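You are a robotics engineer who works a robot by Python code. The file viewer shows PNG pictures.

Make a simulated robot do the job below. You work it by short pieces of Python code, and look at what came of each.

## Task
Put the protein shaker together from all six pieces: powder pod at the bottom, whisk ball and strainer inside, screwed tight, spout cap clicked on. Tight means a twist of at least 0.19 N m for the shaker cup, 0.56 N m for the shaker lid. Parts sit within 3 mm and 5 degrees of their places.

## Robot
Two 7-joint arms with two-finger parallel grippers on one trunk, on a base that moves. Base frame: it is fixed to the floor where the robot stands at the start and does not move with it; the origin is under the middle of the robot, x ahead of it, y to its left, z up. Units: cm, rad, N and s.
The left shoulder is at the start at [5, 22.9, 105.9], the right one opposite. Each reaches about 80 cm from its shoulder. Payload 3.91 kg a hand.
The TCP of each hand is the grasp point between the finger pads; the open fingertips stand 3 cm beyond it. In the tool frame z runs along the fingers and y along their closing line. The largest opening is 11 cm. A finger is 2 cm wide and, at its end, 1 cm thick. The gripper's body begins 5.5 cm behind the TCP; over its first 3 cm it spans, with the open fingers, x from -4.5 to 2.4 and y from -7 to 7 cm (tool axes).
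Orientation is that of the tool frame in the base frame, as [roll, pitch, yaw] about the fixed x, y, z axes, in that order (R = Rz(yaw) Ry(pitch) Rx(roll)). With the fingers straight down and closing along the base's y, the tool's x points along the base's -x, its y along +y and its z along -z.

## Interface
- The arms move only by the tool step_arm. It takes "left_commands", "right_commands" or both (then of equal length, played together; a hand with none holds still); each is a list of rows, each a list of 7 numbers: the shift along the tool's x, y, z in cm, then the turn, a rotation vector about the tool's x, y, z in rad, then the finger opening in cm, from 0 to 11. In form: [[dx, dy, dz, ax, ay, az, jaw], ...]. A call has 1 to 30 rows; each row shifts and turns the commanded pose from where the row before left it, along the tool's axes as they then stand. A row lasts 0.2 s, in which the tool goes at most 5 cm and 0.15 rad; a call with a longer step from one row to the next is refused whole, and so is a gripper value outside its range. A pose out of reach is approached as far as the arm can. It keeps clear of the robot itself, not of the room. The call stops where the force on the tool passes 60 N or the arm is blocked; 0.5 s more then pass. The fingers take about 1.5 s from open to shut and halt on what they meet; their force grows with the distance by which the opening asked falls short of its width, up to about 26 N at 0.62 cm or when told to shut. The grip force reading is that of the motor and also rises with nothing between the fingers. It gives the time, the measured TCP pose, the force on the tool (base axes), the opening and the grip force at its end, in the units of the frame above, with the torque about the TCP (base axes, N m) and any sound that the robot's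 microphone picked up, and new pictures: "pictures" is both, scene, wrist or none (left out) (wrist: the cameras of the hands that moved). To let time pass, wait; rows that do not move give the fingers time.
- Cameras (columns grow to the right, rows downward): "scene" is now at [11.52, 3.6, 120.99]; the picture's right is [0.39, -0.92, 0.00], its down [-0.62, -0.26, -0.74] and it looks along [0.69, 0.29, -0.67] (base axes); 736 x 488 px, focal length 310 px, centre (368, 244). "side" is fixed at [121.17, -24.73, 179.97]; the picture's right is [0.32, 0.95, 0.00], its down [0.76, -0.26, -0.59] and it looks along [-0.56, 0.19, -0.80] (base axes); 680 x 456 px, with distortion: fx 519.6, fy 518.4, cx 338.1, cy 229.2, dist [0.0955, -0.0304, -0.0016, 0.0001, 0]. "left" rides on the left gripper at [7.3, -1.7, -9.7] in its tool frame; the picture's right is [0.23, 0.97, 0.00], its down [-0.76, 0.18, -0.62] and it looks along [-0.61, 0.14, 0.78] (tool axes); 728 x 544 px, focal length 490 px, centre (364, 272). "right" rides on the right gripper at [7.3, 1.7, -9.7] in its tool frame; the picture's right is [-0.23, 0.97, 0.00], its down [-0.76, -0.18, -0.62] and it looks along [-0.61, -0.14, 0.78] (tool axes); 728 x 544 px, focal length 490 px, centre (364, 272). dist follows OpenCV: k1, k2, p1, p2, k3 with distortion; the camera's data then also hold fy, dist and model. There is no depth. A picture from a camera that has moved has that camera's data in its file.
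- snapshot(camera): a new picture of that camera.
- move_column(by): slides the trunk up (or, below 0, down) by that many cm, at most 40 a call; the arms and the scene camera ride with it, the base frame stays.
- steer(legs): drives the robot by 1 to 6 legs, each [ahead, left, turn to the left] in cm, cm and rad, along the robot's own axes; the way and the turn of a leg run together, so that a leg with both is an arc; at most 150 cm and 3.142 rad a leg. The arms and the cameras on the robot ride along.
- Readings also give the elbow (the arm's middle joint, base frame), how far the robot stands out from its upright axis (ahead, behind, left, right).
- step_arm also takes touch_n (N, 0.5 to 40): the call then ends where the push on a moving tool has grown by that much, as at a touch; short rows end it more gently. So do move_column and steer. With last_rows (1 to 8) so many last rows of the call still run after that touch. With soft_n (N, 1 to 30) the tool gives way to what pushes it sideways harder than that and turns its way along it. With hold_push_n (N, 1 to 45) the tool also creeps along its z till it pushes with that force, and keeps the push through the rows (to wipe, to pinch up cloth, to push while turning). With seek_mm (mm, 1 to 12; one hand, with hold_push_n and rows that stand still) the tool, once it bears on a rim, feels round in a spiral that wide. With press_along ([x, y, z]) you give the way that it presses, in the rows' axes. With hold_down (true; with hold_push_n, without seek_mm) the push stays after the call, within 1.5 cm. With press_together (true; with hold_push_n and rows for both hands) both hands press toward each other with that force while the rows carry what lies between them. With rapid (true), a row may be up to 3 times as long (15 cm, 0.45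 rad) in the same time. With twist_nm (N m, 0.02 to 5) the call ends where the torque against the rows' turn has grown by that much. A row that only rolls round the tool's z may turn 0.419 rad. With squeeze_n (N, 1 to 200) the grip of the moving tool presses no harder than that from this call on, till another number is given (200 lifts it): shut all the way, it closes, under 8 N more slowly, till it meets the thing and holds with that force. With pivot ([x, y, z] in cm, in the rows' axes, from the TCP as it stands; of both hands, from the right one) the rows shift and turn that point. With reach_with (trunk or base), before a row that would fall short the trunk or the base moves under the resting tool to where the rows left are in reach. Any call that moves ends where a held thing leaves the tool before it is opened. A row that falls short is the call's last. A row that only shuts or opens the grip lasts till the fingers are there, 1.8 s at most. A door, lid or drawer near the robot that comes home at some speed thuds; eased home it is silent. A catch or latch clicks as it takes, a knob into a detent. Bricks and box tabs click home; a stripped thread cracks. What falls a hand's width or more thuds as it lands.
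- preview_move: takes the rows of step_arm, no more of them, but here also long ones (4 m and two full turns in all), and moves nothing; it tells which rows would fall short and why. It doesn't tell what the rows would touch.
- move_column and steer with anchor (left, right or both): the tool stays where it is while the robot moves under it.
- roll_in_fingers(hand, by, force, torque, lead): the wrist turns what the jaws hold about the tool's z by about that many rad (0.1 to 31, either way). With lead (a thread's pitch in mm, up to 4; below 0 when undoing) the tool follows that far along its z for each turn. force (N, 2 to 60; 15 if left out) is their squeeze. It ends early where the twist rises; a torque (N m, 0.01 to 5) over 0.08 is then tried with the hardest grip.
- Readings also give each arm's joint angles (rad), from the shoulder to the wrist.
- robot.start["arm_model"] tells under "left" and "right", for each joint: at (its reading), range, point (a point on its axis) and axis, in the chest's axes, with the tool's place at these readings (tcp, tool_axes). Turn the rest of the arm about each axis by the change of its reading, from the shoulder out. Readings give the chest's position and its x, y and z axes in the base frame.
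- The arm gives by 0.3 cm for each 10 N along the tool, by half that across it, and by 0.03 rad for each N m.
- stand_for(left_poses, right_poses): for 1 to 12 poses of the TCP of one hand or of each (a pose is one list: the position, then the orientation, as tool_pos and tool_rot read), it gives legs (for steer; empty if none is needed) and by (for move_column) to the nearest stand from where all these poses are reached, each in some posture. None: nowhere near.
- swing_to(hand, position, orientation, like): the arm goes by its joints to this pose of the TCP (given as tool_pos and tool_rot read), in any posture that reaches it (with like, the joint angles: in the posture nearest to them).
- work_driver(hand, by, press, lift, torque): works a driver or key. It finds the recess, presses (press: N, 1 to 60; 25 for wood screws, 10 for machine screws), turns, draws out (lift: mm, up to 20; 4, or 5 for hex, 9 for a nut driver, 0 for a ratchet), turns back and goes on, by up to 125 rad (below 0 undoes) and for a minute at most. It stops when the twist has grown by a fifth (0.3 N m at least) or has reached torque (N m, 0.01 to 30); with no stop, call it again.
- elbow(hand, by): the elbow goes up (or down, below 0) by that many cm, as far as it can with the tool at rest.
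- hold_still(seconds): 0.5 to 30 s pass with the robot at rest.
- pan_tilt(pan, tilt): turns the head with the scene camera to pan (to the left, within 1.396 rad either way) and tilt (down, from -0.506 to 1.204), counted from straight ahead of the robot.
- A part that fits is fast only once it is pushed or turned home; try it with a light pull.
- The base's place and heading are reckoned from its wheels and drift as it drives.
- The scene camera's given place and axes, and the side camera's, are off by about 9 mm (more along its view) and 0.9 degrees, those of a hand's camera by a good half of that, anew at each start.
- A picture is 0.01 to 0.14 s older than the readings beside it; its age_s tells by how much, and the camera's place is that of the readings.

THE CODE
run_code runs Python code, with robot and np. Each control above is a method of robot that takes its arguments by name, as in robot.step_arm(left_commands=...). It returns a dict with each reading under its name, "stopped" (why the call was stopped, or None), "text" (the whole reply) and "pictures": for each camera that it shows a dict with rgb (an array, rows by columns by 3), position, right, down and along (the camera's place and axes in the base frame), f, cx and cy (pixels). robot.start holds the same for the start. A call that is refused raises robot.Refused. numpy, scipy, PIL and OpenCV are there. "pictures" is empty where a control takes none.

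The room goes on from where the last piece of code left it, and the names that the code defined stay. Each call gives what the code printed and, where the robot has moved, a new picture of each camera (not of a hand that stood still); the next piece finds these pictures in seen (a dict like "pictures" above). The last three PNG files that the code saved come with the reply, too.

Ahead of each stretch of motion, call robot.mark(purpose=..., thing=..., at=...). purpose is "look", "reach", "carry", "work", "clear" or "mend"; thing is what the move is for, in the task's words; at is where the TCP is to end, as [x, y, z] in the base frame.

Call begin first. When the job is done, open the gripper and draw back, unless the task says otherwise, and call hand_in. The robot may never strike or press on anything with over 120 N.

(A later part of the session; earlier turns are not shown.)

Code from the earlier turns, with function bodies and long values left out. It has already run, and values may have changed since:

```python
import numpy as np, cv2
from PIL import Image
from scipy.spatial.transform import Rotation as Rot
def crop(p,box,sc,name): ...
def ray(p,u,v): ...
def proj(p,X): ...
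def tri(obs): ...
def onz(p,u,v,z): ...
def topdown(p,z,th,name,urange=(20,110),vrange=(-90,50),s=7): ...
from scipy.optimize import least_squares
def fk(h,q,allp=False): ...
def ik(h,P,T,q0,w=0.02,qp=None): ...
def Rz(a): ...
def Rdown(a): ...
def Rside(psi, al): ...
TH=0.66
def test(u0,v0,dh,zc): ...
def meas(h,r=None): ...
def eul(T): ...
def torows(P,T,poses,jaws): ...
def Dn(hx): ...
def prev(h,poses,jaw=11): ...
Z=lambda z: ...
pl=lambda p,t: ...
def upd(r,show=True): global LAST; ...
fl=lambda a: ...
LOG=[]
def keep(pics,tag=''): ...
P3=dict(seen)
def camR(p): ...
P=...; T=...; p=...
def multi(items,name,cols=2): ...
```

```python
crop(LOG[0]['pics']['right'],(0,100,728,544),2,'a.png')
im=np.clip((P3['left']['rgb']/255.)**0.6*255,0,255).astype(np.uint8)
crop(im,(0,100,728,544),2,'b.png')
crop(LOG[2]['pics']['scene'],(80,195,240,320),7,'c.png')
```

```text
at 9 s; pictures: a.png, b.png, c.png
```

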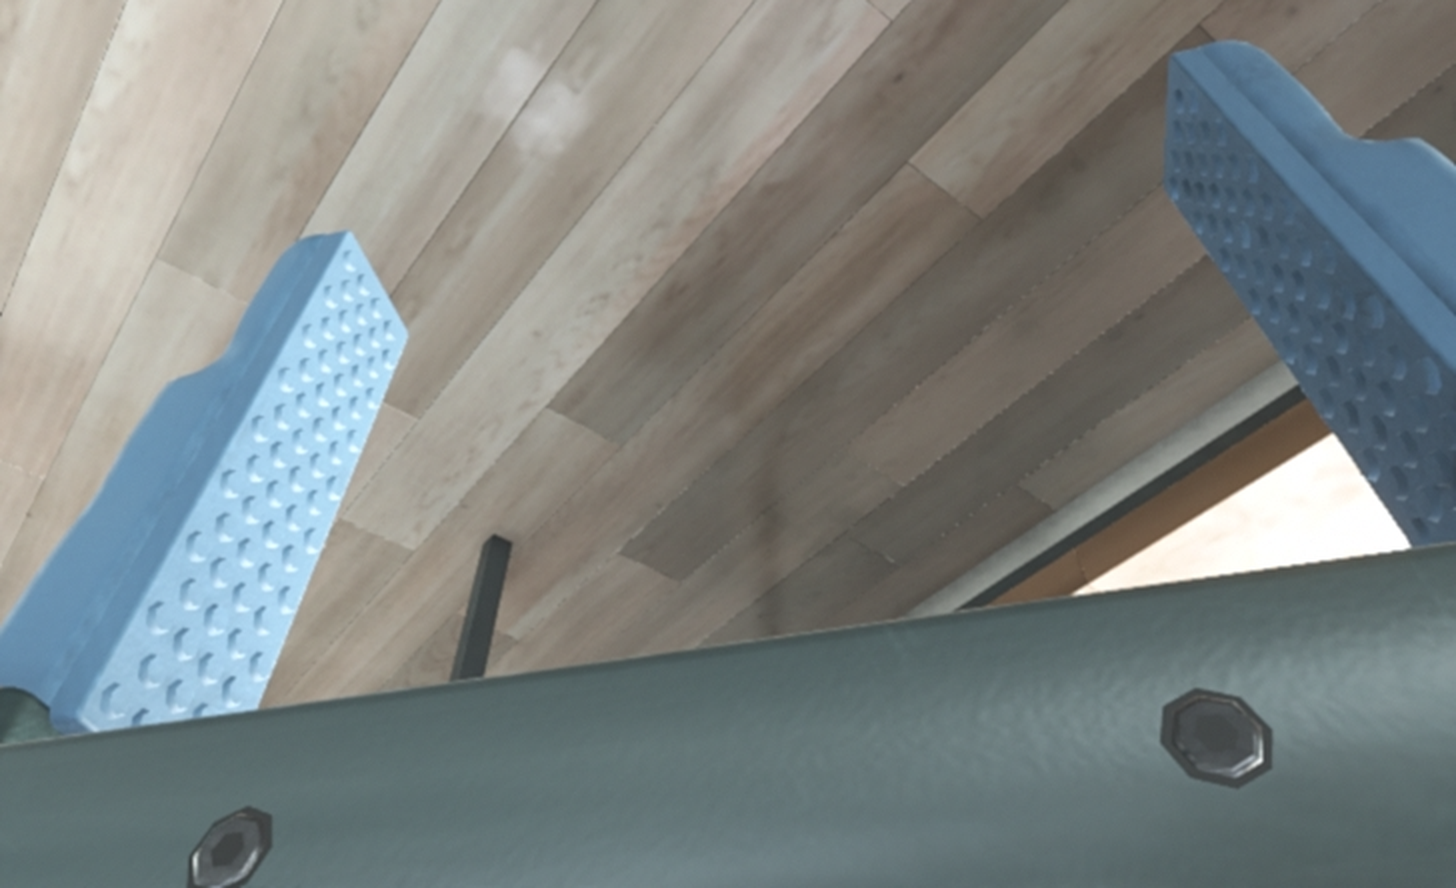

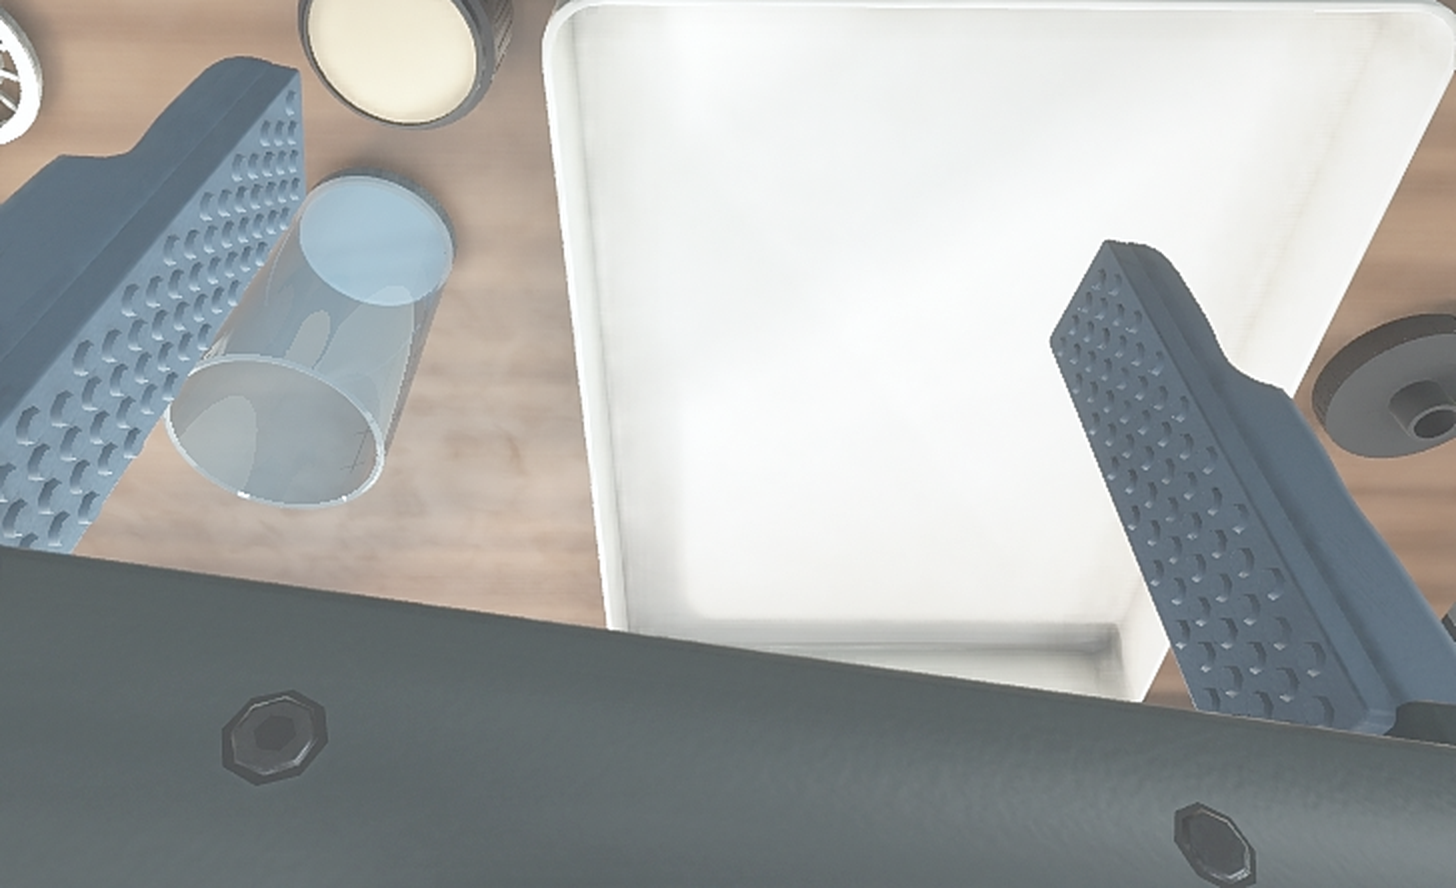

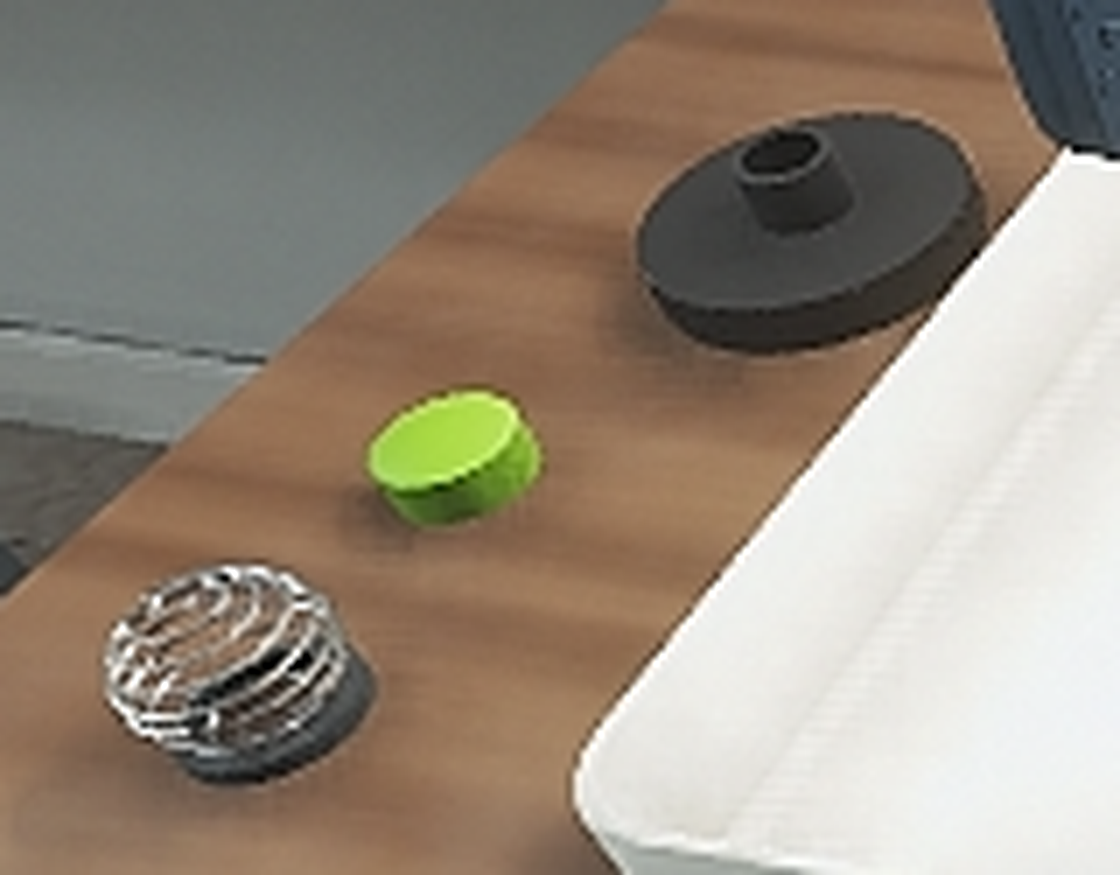

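```python
PAR={};PRI={};OBS=[]
def par(n,v,s=None):
    if n not in PAR:
        PAR[n]=np.atleast_1d(np.array(v,float)).copy();PRI[n]=(PAR[n].copy(),np.broadcast_to(np.array(30. if s is None else s,float),PAR[n].shape))
for c in ('left','right'): par('m_'+c,[0]*6,[.3,.3,.5,.006,.006,.006])
par('m_scene',[0]*6,[.6,.6,1.,.011,.011,.011]);par('m_side',[0]*6,[1,1,1.3,.012,.012,.012]);par('drift',[0,0,0],[1,1,.015])
def orth(R):
    u,s,v=np.linalg.svd(R);return u@v
MOUNT={'left':(np.array([7.3,-1.72,-9.7]),orth(np.array([[.228,.9737,0],[-.7625,.178,-.622],[-.6057,.1425,.7828]]).T)),
       'right':(np.array([7.3,1.72,-9.7]),orth(np.array([[-.228,.9737,0],[-.7625,-.178,-.622],[-.6057,-.1425,.7828]]).T))}
rod=lambda v:cv2.Rodrigues(np.array(v,float))[0]
def cam(view,A=None):
    A=A or PAR;i,c=view
    if i=='tool': p=dict(LOG[0]['pics'][c]);o,R=MOUNT[c];m=A['m_'+c]
    else:
        p=dict(LOG[i]['pics'][c]);o=np.array(p['position'],float);R=orth(camR(p));m=A['m_'+c]
        if c in MOUNT:
            P,T=LOG[i]['L' if c=='left' else 'R'];o2=P+T@MOUNT[c][0]
            if np.linalg.norm(o2-o)<0.45: o=(o+o2)/2;R=orth(R+T@MOUNT[c][1])
        m=m+A.get('n_%d_%s'%view,0)
    o=o+R@m[:3];R=R@rod(m[3:])
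    if i in (0,1) and c!='side':
        d=A['drift'];Q=rod([0,0,d[2]]);o=Q@o+[d[0],d[1],0];R=Q@R
    p.update(position=o,right=R[:,0],down=R[:,1],along=R[:,2]);return p
def addview(view):
    if view[0]!='tool' and view[1]!='side': par('n_%d_%s'%view,[0]*6,np.array([.06]*3+[.0015]*3)*(3 if view[0]==2 else 1))
def px(pts,off=(0,0),s=1): return np.array(pts,float).reshape(-1,2)/s+np.array(off)
ANG=np.linspace(0,2*np.pi,121)
def circ3(c,r,T=np.eye(3)): return np.array(c)+r*(np.outer(np.cos(ANG),T[:,0])+np.outer(np.sin(ANG),T[:,1]))
def polyd(q,uv):
    mid=(q[1:]+q[:-1])/2;t=q[1:]-q[:-1];t/=np.linalg.norm(t,axis=1)[:,None]
    k=((uv[:,None]-mid[None])**2).sum(-1).argmin(1);d=uv-mid[k]
    return d[:,0]*t[k,1]-d[:,1]*t[k,0]
def C(view,fn,uv,sig=0.7,name=''):
    addview(view);nm=fn if isinstance(fn,str) else name;f=G[fn] if isinstance(fn,str) else fn
    OBS.append((view,nm,lambda A,p:polyd(proj(p,circ3(*f(A))),uv),sig))
def PT(view,f,uv,sig=0.7,name='pt'):
    addview(view);OBS.append((view,name,lambda A,p:(proj(p,np.array(f(A)))-uv).ravel(),sig))
def LN(view,f,uv,sig=0.7,name='ln'):
    addview(view);OBS.append((view,name,lambda A,p:polyd(proj(p,np.array(f(A))),uv),sig))
def solve(show=True,free=None,res=True):
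    names=[n for n in PAR if free is None or n in free];ix=np.cumsum([0]+[len(PAR[n]) for n in names])
    def un(x): return {**PAR,**{n:x[ix[k]:ix[k+1]] for k,n in enumerate(names)}}
    class Spy(dict):
        def __getitem__(s,k): s.u.add(k);return dict.__getitem__(s,k)
        def get(s,k,d=None): s.u.add(k);return dict.get(s,k,d)
    dep=[];ln=[];obs=[]
    for o in OBS:
        A=Spy(PAR);A.u=set();n=len(o[2](A,cam(o[0],A)))
        if A.u&set(names): obs.append(o);dep.append(A.u);ln.append(n)
    io=np.cumsum([0]+ln);p0=np.concatenate([PRI[n][0] for n in names]);ps=np.concatenate([PRI[n][1] for n in names])
    rob=lambda r:np.sign(r)*np.sqrt(8*(np.sqrt(1+r*r/4)-1)+1e-18)
    def ev(A,ks):
        cs={};out=[]
        for k in ks:
            v,nm,f,s=obs[k]
            if v not in cs: cs[v]=cam(v,A)
            out.append(rob(f(A,cs[v])/s))
        return out
    F=lambda x:np.concatenate(ev(un(x),range(len(obs)))+[(x-p0)/ps])
    def Jf(x):
        f0=F(x);J=np.zeros((len(f0),len(x)));J[io[-1]:]=np.diag(1/ps)
        for a,n in enumerate(names):
            ks=[k for k in range(len(obs)) if n in dep[k]]
            for j in range(ix[a],ix[a+1]):
                y=x.copy();y[j]+=1e-5
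                for k,r in zip(ks,ev(un(y),ks)): J[io[k]:io[k+1],j]=np.clip((r-f0[io[k]:io[k+1]])/1e-5,-5e3,5e3)
        return J
    r=least_squares(F,np.concatenate([PAR[n] for n in names]),jac=Jf,x_scale='jac',max_nfev=25)
    sd_=np.sqrt(np.diag(np.linalg.inv(r.jac.T@r.jac)));PAR.update({k:v.copy() for k,v in un(r.x).items()})
    print('cost',round(r.cost,1),'n',io[-1])
    if show:
        for k,n in enumerate(names):
            if n[:2] not in('n_','t_') and (show is True or n in show): print(n,PAR[n],'+-',sd_[ix[k]:ix[k+1]])
    if res: print([(v,nm,round(float(np.sqrt(np.mean(f(PAR,cam(v))**2))),1)) for v,nm,f,s in obs if np.sqrt(np.mean(f(PAR,cam(v))**2))>1.3*s])
par('zt',75);par('pod',[65.4,1.1]);par('cup',[78,5]);par('str',[82,-14.3]);par('lid',[50,54]);par('spout',[50,54]);par('cap',[39,52]);par('ball',[33,46,78])
par('podD',[3.7,4.7,3.4,5.5,3.1,5.5]) # R,shoulder h,neck r,h,powder r,h
par('cupD',[3.7,.9,4.1,15.5]);par('strD',[4.1,1]);par('lidD',[4.5,1.6,1.3,3.6]);par('capD',[1.7,1.4])
G=dict(podbot=lambda A:([*A['pod'],A['zt'][0]],A['podD'][0]),podsh=lambda A:([*A['pod'],A['zt'][0]+A['podD'][1]],A['podD'][0]),
 podneck=lambda A:([*A['pod'],A['zt'][0]+A['podD'][3]],A['podD'][2]),powder=lambda A:([*A['pod'],A['zt'][0]+A['podD'][5]],A['podD'][4]),
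 cupbot=lambda A:([*A['cup'],A['zt'][0]],A['cupD'][0]),cupsk=lambda A:([*A['cup'],A['zt'][0]+A['cupD'][1]],A['cupD'][0]),cuptop=lambda A:([*A['cup'],A['zt'][0]+A['cupD'][3]],A['cupD'][2]),
 strtop=lambda A:([*A['str'],A['zt'][0]+A['strD'][1]],A['strD'][0]),
 lidbot=lambda A:([*A['lid'],A['zt'][0]],A['lidD'][0]),lidtop=lambda A:([*A['lid'],A['zt'][0]+A['lidD'][1]],A['lidD'][0]),spout=lambda A:([*A['spout'],A['zt'][0]+A['lidD'][3]],A['lidD'][2]),
 capbot=lambda A:([*A['cap'],A['zt'][0]],A['capD'][0]),captop=lambda A:([*A['cap'],A['zt'][0]+A['capD'][1]],A['capD'][0]))
v=(3,'right');o=((150,0),3.5)
C(v,'powder',px([(122,450),(135,487),(170,513),(240,527),(320,517),(400,485),(470,437),(525,370),(551,300),(520,250),(430,228),(330,248),(230,300),(160,365)],*o))
C(v,'podneck',px([(104,445),(130,375),(190,305),(270,250),(350,218),(420,211),(490,220),(400,505),(300,540),(220,543)],*o))
C(v,'podbot',px([(300,775),(380,795),(470,787),(560,745),(630,690),(675,615)],*o))
C(v,'podsh',px([(612,340),(590,420),(520,497),(420,565),(300,598),(220,597),(160,575)],*o))
C(v,'cupbot',px([(880,335),(940,378),(1030,393),(1130,382),(1220,345),(1285,290)],*o))
C(v,'cupsk',px([(865,285),(930,335),(1030,352),(1130,338),(1220,300),(1290,235),(1310,180)],*o))
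v=(3,'left');o=((60,40),4)
C(v,'powder',px([(376,285),(390,225),(440,180),(510,167),(580,182),(650,230),(700,300),(713,360),(695,430),(640,475),(570,485),(500,465),(430,410),(390,345)],*o))
C(v,'podbot',px([(480,88),(520,67),(575,59),(640,72),(700,105),(750,160),(783,230)],*o))
C(v,'podsh',px([(356,270),(370,205),(410,155),(660,488),(600,499)],*o))
C(v,'cuptop',px([(150,975),(200,953),(270,947),(350,962),(430,1000),(500,1065),(530,1140),(510,1205),(450,1243),(370,1256),(280,1243),(200,1210),(130,1150),(92,1080)],*o))
C(v,'cupbot',px([(400,600),(450,578),(510,577),(580,600),(640,650),(670,720)],*o))
o=((0,100),2)
C(v,'lidbot',px([(1313,392),(1335,355),(1380,325),(1440,314)],*o));C(v,'lidtop',px([(1326,420),(1345,448),(1385,457),(1440,447),(1350,375),(1400,342),(1445,332)],*o))
C(v,'spout',px([(1409,425),(1428,440),(1438,402)],*o));C(v,'strtop',px([(5,14),(32,42),(43,85),(32,122),(5,143)],*o))
v=(3,'scene');o=((250,150),6)
C(v,'cuptop',px([(113,195),(135,140),(200,95),(300,70),(390,78),(450,110),(475,165),(445,225),(370,275),(270,295),(180,280),(128,240)],*o))
C(v,'cupbot',px([(255,625),(300,662),(370,675),(440,655),(490,610)],*o))
C(v,'powder',px([(172,875),(195,805),(260,752),(340,738),(410,760),(457,835),(435,905),(370,960),(290,975),(215,945)],*o))
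C(v,'podbot',px([(220,1045),(280,1085),(350,1095),(430,1065),(485,1000)],*o))
C(v,'strtop',px([(172,315),(195,255),(250,222),(195,385),(260,435),(340,453),(420,432),(470,365)],(370,195),6))
v=(2,'scene');o=((415,210),5)
C(v,'cuptop',px([(229,130),(250,88),(310,65),(390,68),(470,102),(525,155),(541,200),(515,245),(440,269),(350,253),(275,205)],*o))
C(v,'cupbot',px([(152,485),(200,540),(280,570),(340,558)],*o))
C(v,'powder',px([(120,700),(140,645),(200,617),(270,630),(340,685),(369,760),(345,825),(280,846),(200,825),(140,765)],*o))
C(v,'podbot',px([(72,810),(110,880),(180,935),(250,944),(300,920)],*o))
C(v,'strtop',px([(748,760),(770,700),(830,679),(900,693),(780,840),(850,915),(930,963),(1010,979),(1070,955),(1090,915)],*o))
o=((80,195),7)
C(v,'lidtop',px([(637,250),(660,200),(715,155),(860,111),(930,122),(970,165),(930,240),(830,295),(730,310),(660,295)],*o));C(v,'lidbot',px([(690,338),(760,354),(850,338),(920,300)],*o))
C(v,'spout',px([(737,165),(790,127),(830,148),(775,183)],*o));C(v,'captop',px([(367,460),(400,415),(470,391),(518,415),(480,465),(410,490)],*o));C(v,'capbot',px([(440,525),(500,505),(540,465)],*o))
PT(v,lambda A:A['ball'],px([(226,662)],*o))
v=(3,'side');o=((190,240),5)
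C(v,'cuptop',px([(993,275),(1020,215),(1090,189),(1160,208),(1205,260),(1210,310),(1175,362),(1115,378),(1045,357),(1005,315)],*o))
C(v,'cupbot',px([(990,485),(1030,522),(1075,530),(1120,510)],*o))
C(v,'powder',px([(813,187),(835,142),(885,124),(940,143),(962,190),(940,232),(888,250),(835,232)],*o));C(v,'podbot',px([(808,265),(845,303),(885,312),(930,298),(960,265)],*o))
C(v,'strtop',px([(556,645),(586,572),(660,543),(735,573),(764,645),(735,715),(660,745),(586,715)],*o))
o=((440,120),7)
C(v,'lidtop',px([(555,410),(600,355),(680,334),(760,358),(815,435),(780,505),(700,523),(610,495)],*o));C(v,'spout',px([(664,387),(700,364),(735,390),(700,413)],*o))
C(v,'captop',px([(409,252),(455,220),(507,255),(460,288)],*o));C(v,'capbot',px([(415,303),(455,318),(490,305)],*o));PT(v,lambda A:A['ball'],px([(258,177)],*o))
v=(0,'left');o=((620,130),5)
C(v,'lidbot',px([(130,810),(210,765),(310,747),(400,770)],*o));C(v,'lidtop',px([(160,858),(250,812),(350,799),(450,820),(495,890),(460,975),(380,1040),(290,1077)],*o))
C(v,'spout',px([(254,1022),(290,980),(345,967),(378,998),(345,1040),(290,1054)],*o));C(v,'captop',px([(354,570),(385,515),(440,480),(500,469),(410,614),(480,595),(530,555)],*o));C(v,'capbot',px([(318,515),(360,460),(440,429)],*o))
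C(v,'cupbot',px([(830,410),(870,386),(930,379),(1000,394),(1060,432)],(40,300),5))
v=(0,'scene');o=((430,125),6)
C(v,'cuptop',px([(163,132),(200,97),(270,89),(350,105),(410,140),(418,170),(380,198),(300,203),(210,178)],*o));C(v,'cupbot',px([(105,495),(150,535),(220,552),(280,538)],*o))
C(v,'strtop',px([(614,525),(640,487),(700,478),(780,495),(845,545),(858,585),(820,615),(750,615),(670,590)],*o))
o=((150,185),8)
C(v,'lidtop',px([(318,290),(350,225),(420,180),(560,154),(350,345),(430,367),(560,340),(650,290)],*o));C(v,'lidbot',px([(390,400),(470,415),(570,398),(660,350)],*o))
C(v,'spout',px([(431,205),(490,163),(538,185),(480,226)],*o));C(v,'captop',px([(210,575),(250,522),(320,501),(375,530),(330,590),(255,610)],*o));PT(v,lambda A:A['ball'],px([(281,778)],*o))
# gripper features
par('fin',[0,1,3],[.4,.1,.15]);par('scr',[1.9,2.6,-6.4]);par('bar',[1.9,-5.5],[1,.5])
def tip(A,sx,sy,w=11,dz=0): return np.array([sx*A['fin'][1],sy*(w/2+A['fin'][0]),A['fin'][2]-dz])
scr=lambda A,sy:A['scr']*[1,sy,1]
T4=lambda A:[tip(A,1,-1),tip(A,-1,-1),tip(A,1,1),tip(A,-1,1)]
v=('tool','right');o=((0,100),2)
PT(v,T4,px([(174.7,214),(204,266),(585.5,126.5),(581.5,193)]),1,'tips');PT(v,lambda A:[scr(A,-1),scr(A,1)],px([(229,850),(1216,737)],*o),1,'scr')
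LN(v,lambda A:[tip(A,-1,-1),tip(A,-1,-1,dz=7)],px([(260,708),(340,512)],*o),1);LN(v,lambda A:[tip(A,1,-1),tip(A,1,-1,dz=7)],px([(78,712),(210,478)],*o),1.5);LN(v,lambda A:[tip(A,-1,1),tip(A,-1,1,dz=7)],px([(1411,547),(1333,434)],*o),1)
barl=lambda A:[[A['bar'][0],-3,A['bar'][1]],[A['bar'][0],3,A['bar'][1]]]
LN(v,barl,px([(0,745),(460,681),(1075,595),(1411,548)],*o),1,'bar')
v=('tool','left')
PT(v,T4,px([(150,134),(153,199),(553,219),(524.5,270)]),1,'tips');PT(v,lambda A:[scr(A,-1),scr(A,1)],px([(274,736),(1215,845)],*o),1,'scr')
LN(v,lambda A:[tip(A,-1,-1),tip(A,-1,-1,dz=7)],px([(73,553),(165,415)],*o),1);LN(v,lambda A:[tip(A,-1,1),tip(A,-1,1,dz=7)],px([(1196,708),(1172,648)],*o),1)
LN(v,barl,px([(73,555),(610,630),(1142,702),(1456,745)],*o),1,'bar')
def intool(i,h,f):
    n='t_%d%s'%(i,h);par(n,[0,0,0],.07);P,T=LOG[i][h]
    return lambda A:np.array(f(A))@T.T+P+A[n]
PT((2,'scene'),intool(2,'L',lambda A:[tip(A,1,1),tip(A,-1,1),tip(A,1,-1),scr(A,1),scr(A,-1)]),px([(398,793),(469,735),(1012,983),(305,239),(724,306)],(140,20),4),.8,'Lgrip')
PT((2,'scene'),intool(2,'R',lambda A:[tip(A,1,-1),tip(A,1,1),tip(A,-1,1)]),px([(613,998),(920,733),(900,790)],(415,210),5),1,'Rgrip')
PT((3,'scene'),intool(3,'R',lambda A:[tip(A,1,-1),tip(A,1,1),tip(A,-1,1),scr(A,-1),scr(A,1)]),px([(72,622),(258,245),(262,303),(580,548),(637,353)],(370,195),6),.8,'Rgrip')
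PT((3,'side'),intool(3,'R',lambda A:[tip(A,1,-1),tip(A,-1,-1),tip(A,1,1)]),px([(633,172),(626,199),(670,411)],(190,240),5),.8,'Rgrip')
import time;t0=time.time();solve();print(time.time()-t0)
```

```text
cost 474.7 n 433
m_left [ 0.311 -0.176  0.511 -0.003 -0.005  0.002] +- [0.021 0.061 0.121 0.002 0.002 0.001]
m_right [-0.323 -0.079  0.749 -0.003 -0.001  0.001] +- [0.021 0.06  0.119 0.002 0.002 0.001]
m_scene [ 0.74   0.141  1.883 -0.022  0.015 -0.003] +- [0.131 0.134 0.163 0.003 0.003 0.002]
m_side [-0.21  -0.358 -0.49   0.003  0.001 -0.015] +- [0.388 0.394 0.455 0.003 0.003 0.003]
drift [-0.326  0.464  0.003] +- [0.177 0.21  0.002]
zt [75.36] +- [0.092]
pod [65.364  1.387] +- [0.052 0.066]
cup [77.526  5.44 ] +- [0.074 0.071]
str [ 80.858 -14.133] +- [0.099 0.1  ]
lid [49.364 55.289] +- [0.124 0.206]
spout [49.323 55.176] +- [0.134 0.237]
cap [38.463 51.929] +- [0.144 0.201]
ball [32.681 45.971 77.672] +- [0.162 0.252 0.196]
podD [3.867 4.3   3.548 5.016 3.246 4.995] +- [0.019 0.037 0.024 0.041 0.014 0.041]
cupD [ 3.921  0.813  4.225 14.747] +- [0.027 0.034 0.02  0.058]
strD [4.304 0.78 ] +- [0.026 0.085]
lidD [4.701 1.707 1.356 3.717] +- [0.031 0.046 0.03  0.106]
capD [1.807 1.503] +- [0.027 0.062]
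fin [0.112 0.99  2.846] +- [0.037 0.01  0.078]
scr [ 2.331  2.535 -6.658] +- [0.039 0.027 0.112]
bar [ 1.874 -5.478] +- [0.579 0.402]
[((3, 'right'), 'powder', 1.6), ((3, 'left'), 'strtop', 1.5), ((2, 'scene'), 'cuptop', 1.0), ((2, 'scene'), 'powder', 10.6), ((2, 'scene'), 'podbot', 9.2)]
1.2732653617858887
at 9 s; pictures: none, as the robot has not moved
```

```python
print('pod in drive-end picture',onz(cam((2,'scene')),415+245/5,210+731/5,80.4))
OBS[:]=[o for o in OBS if not(o[0]==(2,'scene') and o[1] in('powder','podbot'))]
solve()
r=robot.snapshot(camera='right');print(r.keys());p=r['pictures']['right']
print(np.abs(p['rgb'].astype(float)-P3['right']['rgb'])[50:240,170:350].mean())
def overlay(view,fs,box,s,name,gamma=1):
    p=cam(view);im=np.clip((p['rgb']/255.)**gamma*255,0,255).astype(np.uint8)
    im=Image.fromarray(im).crop(box);im=np.array(im.resize((int(im.width*s),int(im.height*s)),Image.LANCZOS))
    for f in fs:
        f=G[f] if isinstance(f,str) else f
        for q in (proj(p,circ3(*(f(PAR) if callable(f) else f)))[::2]-box[:2])*s:
            if np.abs(q).max()<1e4: cv2.circle(im,(int(q[0]),int(q[1])),1,(255,0,0),-1)
    Image.fromarray(im).save(name)
overlay((3,'right'),list(G),(150,0,550,260),3.5,'a.png')
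# tray outline
pl_=cam((3,'left'));ps_=cam((3,'side'));pr_=cam((3,'right'))
for z in (80,81,82):
    print(z,[ (Rz(-TH)@onz(p,*uv,z))[:2].round(1) for p,uv in ((pl_,(271.3,125)),(pl_,(304,414)),(pl_,(320,98)),(ps_,(440,288)),(pr_,(200,33)),(pr_,(60,64)))])
print('bottom',[(Rz(-TH)@onz(pr_,*uv,75.36))[:2].round(1) for uv in ((310,54),(360,5),(170,157),(100,125))])
for k in ('pod','cup','str','lid','cap','ball'): print(k,(Rz(-TH)@np.r_[PAR[k][:2],0]).round(1))
```

```text
pod in drive-end picture [66.033 -0.569 80.4  ]
cost 112.5 n 418
m_left [ 0.294 -0.171  0.39  -0.004 -0.003  0.001] +- [0.021 0.061 0.12  0.002 0.002 0.001]
m_right [-0.304 -0.071  0.632 -0.004 -0.002  0.002] +- [0.021 0.06  0.119 0.002 0.002 0.001]
m_scene [ 0.837  0.199  1.682 -0.02   0.012 -0.003] +- [0.131 0.134 0.162 0.003 0.003 0.002]
m_side [-0.054 -0.378 -1.026  0.004 -0.    -0.016] +- [0.389 0.393 0.454 0.003 0.003 0.003]
drift [-0.506  0.413  0.005] +- [0.177 0.21  0.002]
zt [75.297] +- [0.092]
pod [65.314  1.529] +- [0.053 0.066]
cup [77.558  5.544] +- [0.074 0.071]
str [ 80.944 -14.136] +- [0.099 0.1  ]
lid [49.178 55.62 ] +- [0.123 0.206]
spout [49.142 55.514] +- [0.132 0.237]
cap [38.213 52.194] +- [0.143 0.201]
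ball [32.395 46.199 77.564] +- [0.162 0.253 0.196]
podD [3.887 4.325 3.576 5.06  3.258 5.036] +- [0.019 0.037 0.024 0.041 0.015 0.04 ]
cupD [ 3.93   0.832  4.249 14.8  ] +- [0.027 0.033 0.02  0.058]
strD [4.34  0.782] +- [0.026 0.085]
lidD [4.733 1.712 1.365 3.723] +- [0.032 0.046 0.03  0.105]
capD [1.822 1.502] +- [0.028 0.062]
fin [0.162 0.998 2.845] +- [0.036 0.01  0.078]
scr [ 2.311  2.58  -6.716] +- [0.039 0.027 0.112]
bar [ 1.823 -5.499] +- [0.579 0.402]
[((3, 'right'), 'powder', 1.5), ((3, 'left'), 'strtop', 1.4)]
dict_keys(['stopped', 'text', 'taken', 'pictures'])
9.771783625730993
80 [array([ 52.6, -33. ]), array([ 91.6, -32.4]), array([ 50.4, -29. ]), array([ 67.3, -32. ]), array([ 56.6, -29.8]), array([ 50.3, -21.7])]
81 [array([ 52.2, -32.8]), array([ 90.2, -32.2]), array([ 50. , -28.9]), array([ 67.4, -32.6]), array([ 55.6, -31.8]), array([ 49.7, -24.3])]
82 [array([ 51.8, -32.6]), array([ 88.8, -32. ]), array([ 49.7, -28.8]), array([ 67.6, -33.2]), array([ 54.6, -33.9]), array([ 49.2, -26.9])]
bottom [array([ 62.4, -32.2]), array([ 68.7, -31.9]), array([ 50.1, -30.5]), array([ 49.7, -21.9])]
pod [ 52.5 -38.8   0. ]
cup [ 64.7 -43.2   0. ]
str [ 55.3 -60.8   0. ]
lid [73.  13.8  0. ]
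cap [62.2 17.8  0. ]
ball [53.9 16.6  0. ]
at 9 s; pictures: a.png
```

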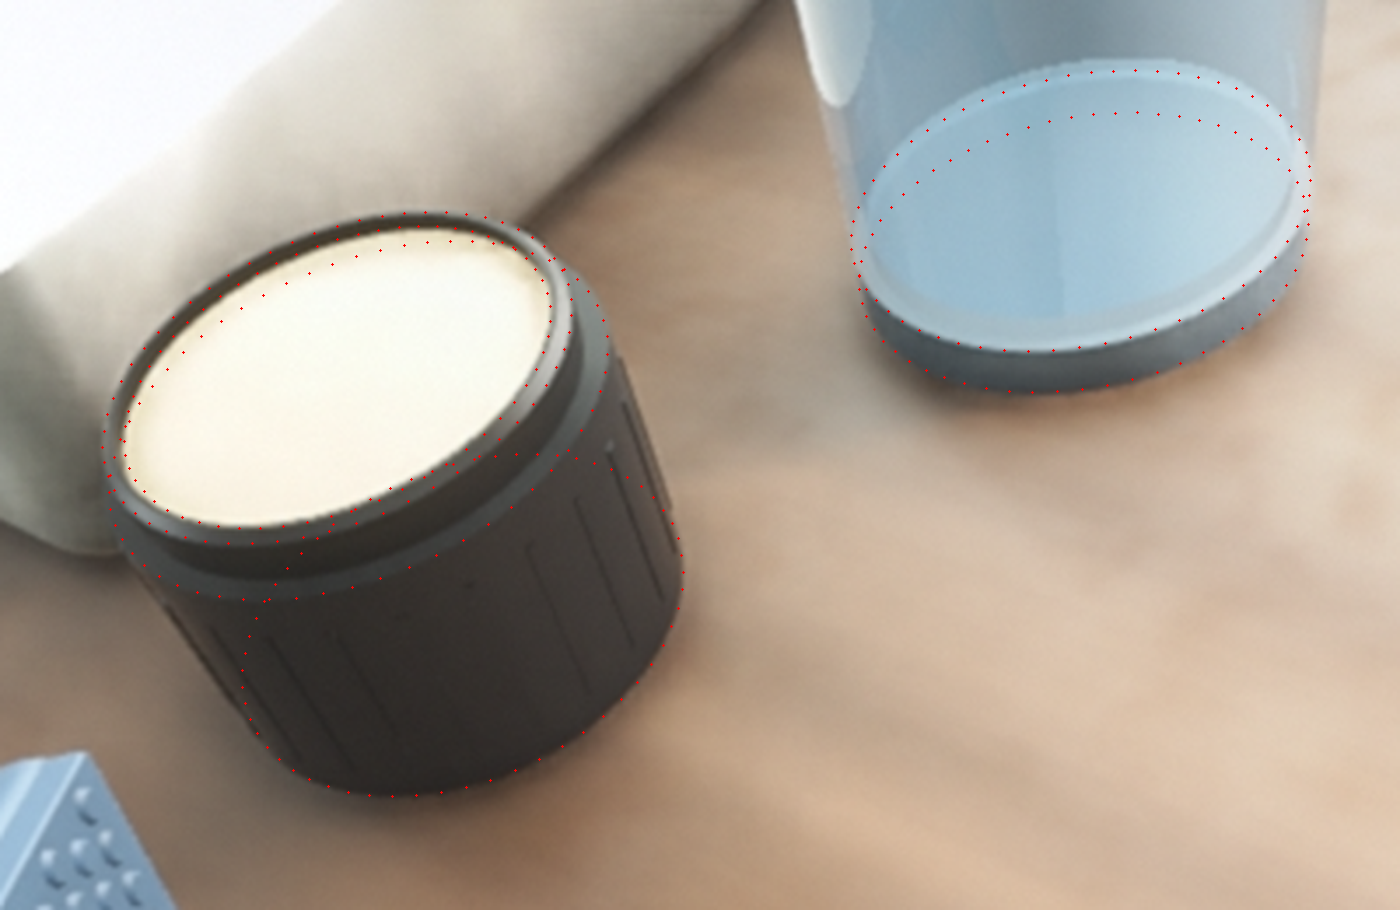

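```python
multi([(p,(150,30,400,250),3),(P3['right'],(150,30,400,250),3)],'a.png')
from scipy.special import comb
def ease(n,a=0.22,b=0.25):
    t=(np.arange(n)+.5)/n;v=np.minimum(1,np.minimum(t/a if a else 1,(1-t)/b if b else 1));return np.cumsum(v)/v.sum()
def bez(cp,s):
    cp=np.array(cp,float);m=len(cp)-1;u=np.linspace(0,1,400)
    c=sum(comb(m,k)*np.outer(u**k*(1-u)**(m-k),cp[k]) for k in range(m+1))
    L=np.r_[0,np.cumsum(np.linalg.norm(np.diff(c,axis=0),axis=1))]+u*1e-9
    return np.stack([np.interp(np.array(s)*L[-1],L,c[:,k]) for k in range(3)],1)
def rots(T0,T1,s,turn=None):
    s=np.array(s)
    if turn is None: w=Rot.from_matrix(T0.T@T1).as_rotvec();return [T0@rod(w*x) for x in s]
    w=Rot.from_matrix(T0.T@Rz(-turn)@T1).as_rotvec();return [Rz(turn*x)@T0@rod(w*x) for x in s]
def hxof(T): return np.arctan2(T[1,0],T[0,0])
def mx(rows):
    a=np.array(rows);return len(a),round(np.linalg.norm(a[:,:3],axis=1).max(),2),round(np.linalg.norm(a[:,3:6],axis=1).max(),3)
zt=PAR['zt'][0]
PL,TL=meas('left');PR,TR=meas('right')
cup=np.r_[PAR['cup'],zt+PAR['cupD'][3]];pod=np.r_[PAR['pod'],zt]
n=30;s=ease(n);sr=ease(n,.06,.06)
hx1=1.45
posesL=list(zip(bez([PL,PL+(cup-PL)*[.7,.7,.25],cup+Z(7)],s),rots(TL,Dn(hx1),sr,hx1-hxof(TL))))
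Th=Rside(1.65,0.35);hold=pod+Z(2.6)-1.7*Th[:,2];pre=hold-4.5*Th[:,2]
s2=np.r_[np.zeros(18),ease(12,.4,.4)]
posesR=list(zip(bez([PR,(PR+pre)/2-1.0*Th[:,2],pre],s2),rots(TR,Th,s2)))
rl=torows(PL,TL,posesL,11);rr=torows(PR,TR,posesR,11);print(mx(rl),mx(rr),pre,hold)
print(robot.preview_move(left_commands=rl,right_commands=rr)['text'])
```

```text
(30, np.float64(1.28), np.float64(0.146)) (30, np.float64(1.6), np.float64(0.035)) [65.775 -4.277 80.023] [65.441 -0.063 78.48 ]
every row is in reach
at 9 s; pictures: scene, side, a.png
```

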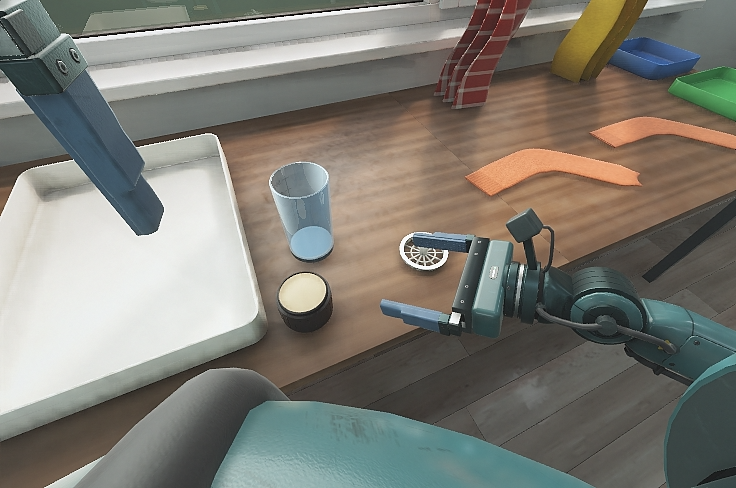

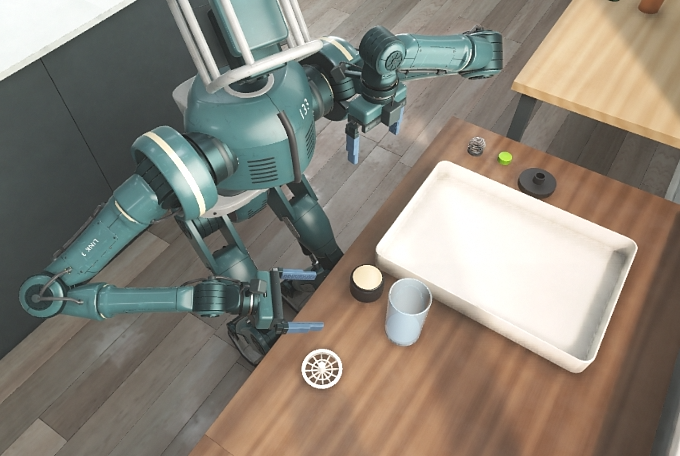

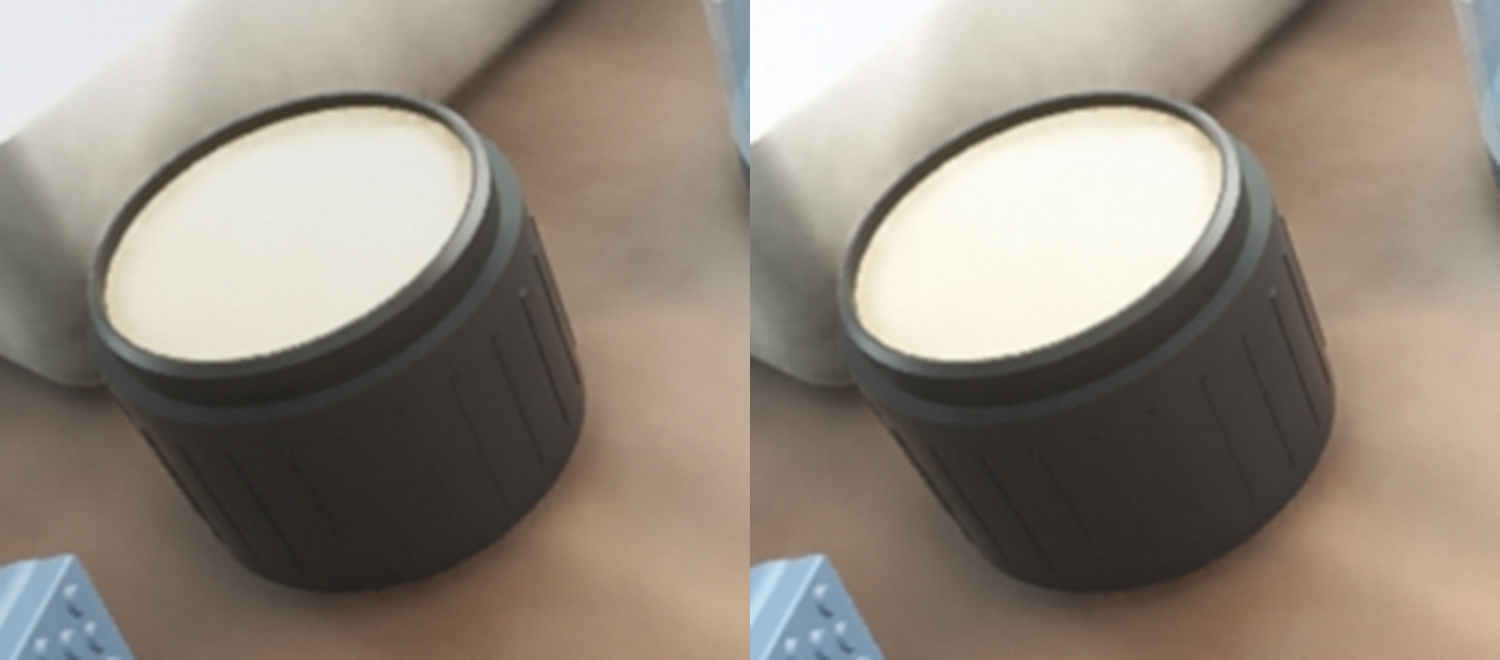

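```python
def brief(r,hs=('left','right')):
    print('t',r['clock'],'stopped:',r['stopped'])
    for h in hs: print(h,*[np.array(r[h+k]) for k in('_tool_pos','_tool_rot','_contact_force','_wrist_torque','_gripper_width','_gripper_force','_joint angles')])
    std=('clock','left_','right_','trunk tr','robot x','stands out','chest axes','head pan')
    print([l for l in r['text'].split('\n') if not l.startswith(std)])
def step(**k):
    r=upd(robot.step_arm(**k),False);brief(r);return r
s2=np.r_[np.zeros(12),ease(18,.4,.4)]
posesR=list(zip(bez([PR,(PR+pre)/2-1.0*Th[:,2],pre],s2),rots(TR,Th,s2)));rr=torows(PR,TR,posesR,11)
robot.mark(purpose='reach',thing='shaker cup',at=fl(cup+Z(-0.7)))
r=step(left_commands=rl,right_commands=rr)
print(posesL[-1][0],pre,eul(Th))
```

```text
t 15.7 stopped: None
left [77.51  5.51 96.98] [-3.135  0.003  1.451] [-0.4 -1.5 -0.4] [0.03 0.   0.02] 11.01 0.0 [ 2.152  0.044 -2.129  1.272 -0.834  1.332  1.955]
right [65.71 -4.31 79.88] [-3.132 -1.221  1.643] [-0.6  0.2  0.6] [0.   0.   0.03] 11.01 0.1 [ 0.044  0.726 -0.597  2.244 -1.979  0.644 -0.559]
["left joints allow a turn about the tool's z of: [5.061, -1.222]", "right joints allow a turn about the tool's z of: [4.014, -3.665]", 'chest position: [32.84, -15.75, 105.82]']
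[77.558  5.544 97.097] [65.775 -4.277 80.023] [ 3.142 -1.221  1.65 ]
at 16 s; pictures: scene, right, left, side
```

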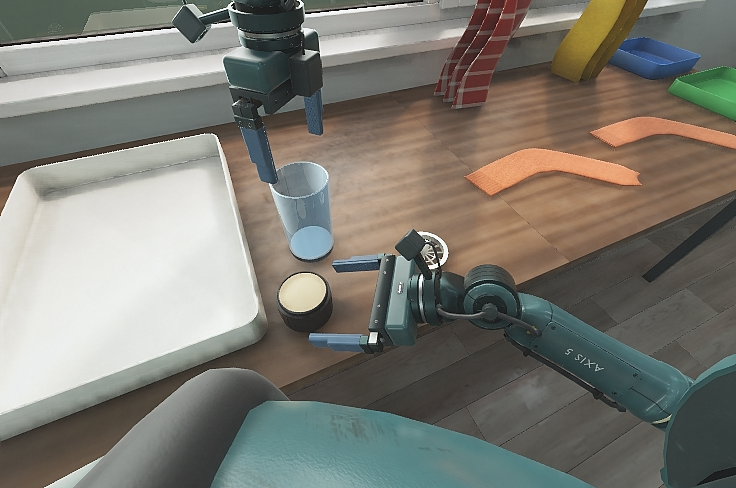

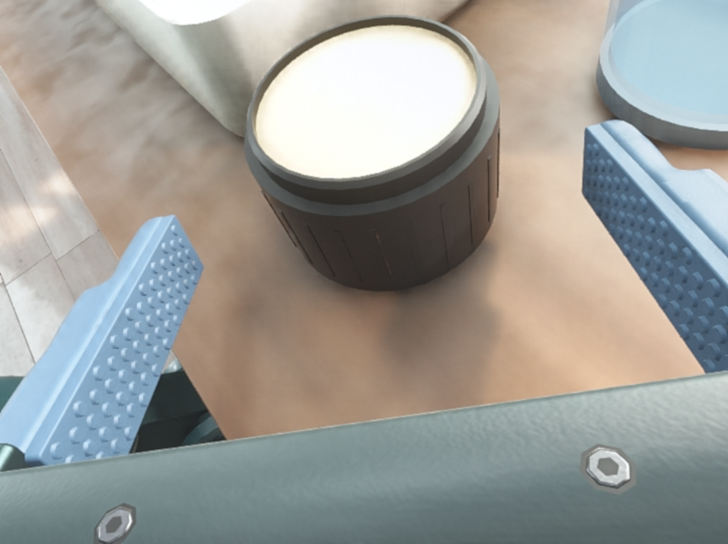

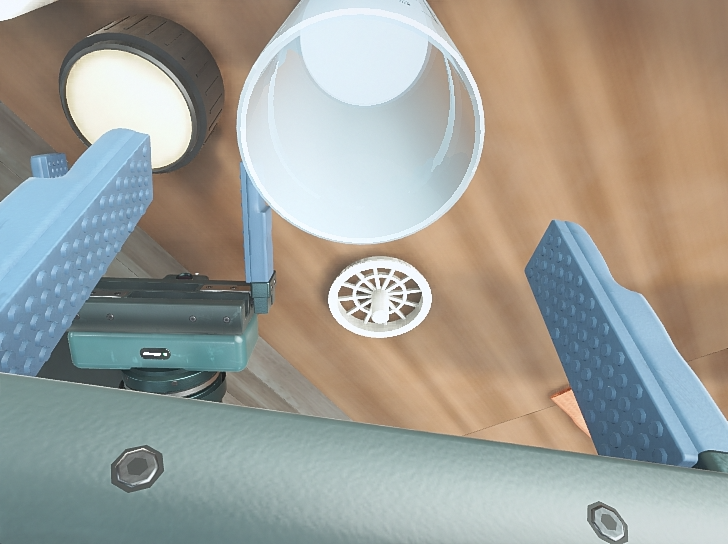

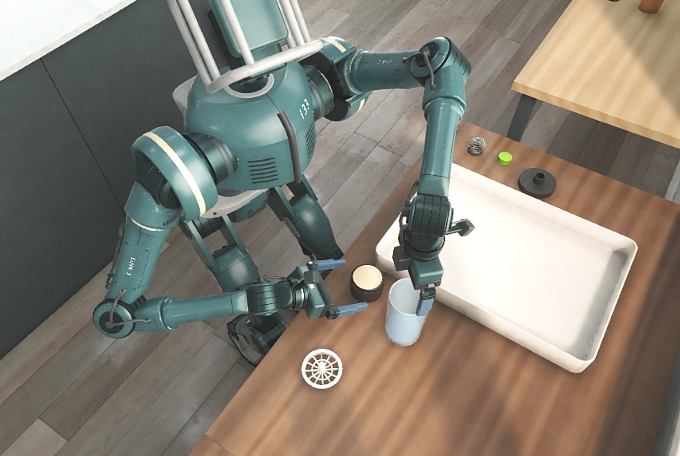

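```python
i4=keep(seen,'pre');print(i4)
overlay((4,'left'),list(G),(20,0,500,350),3,'a.png')
overlay((4,'right'),list(G),(228,0,728,300),3,'b.png')
crop(seen['left'],(315,240,445,350),8,'c.png')
```

```text
4
at 16 s; pictures: a.png, b.png, c.png
```

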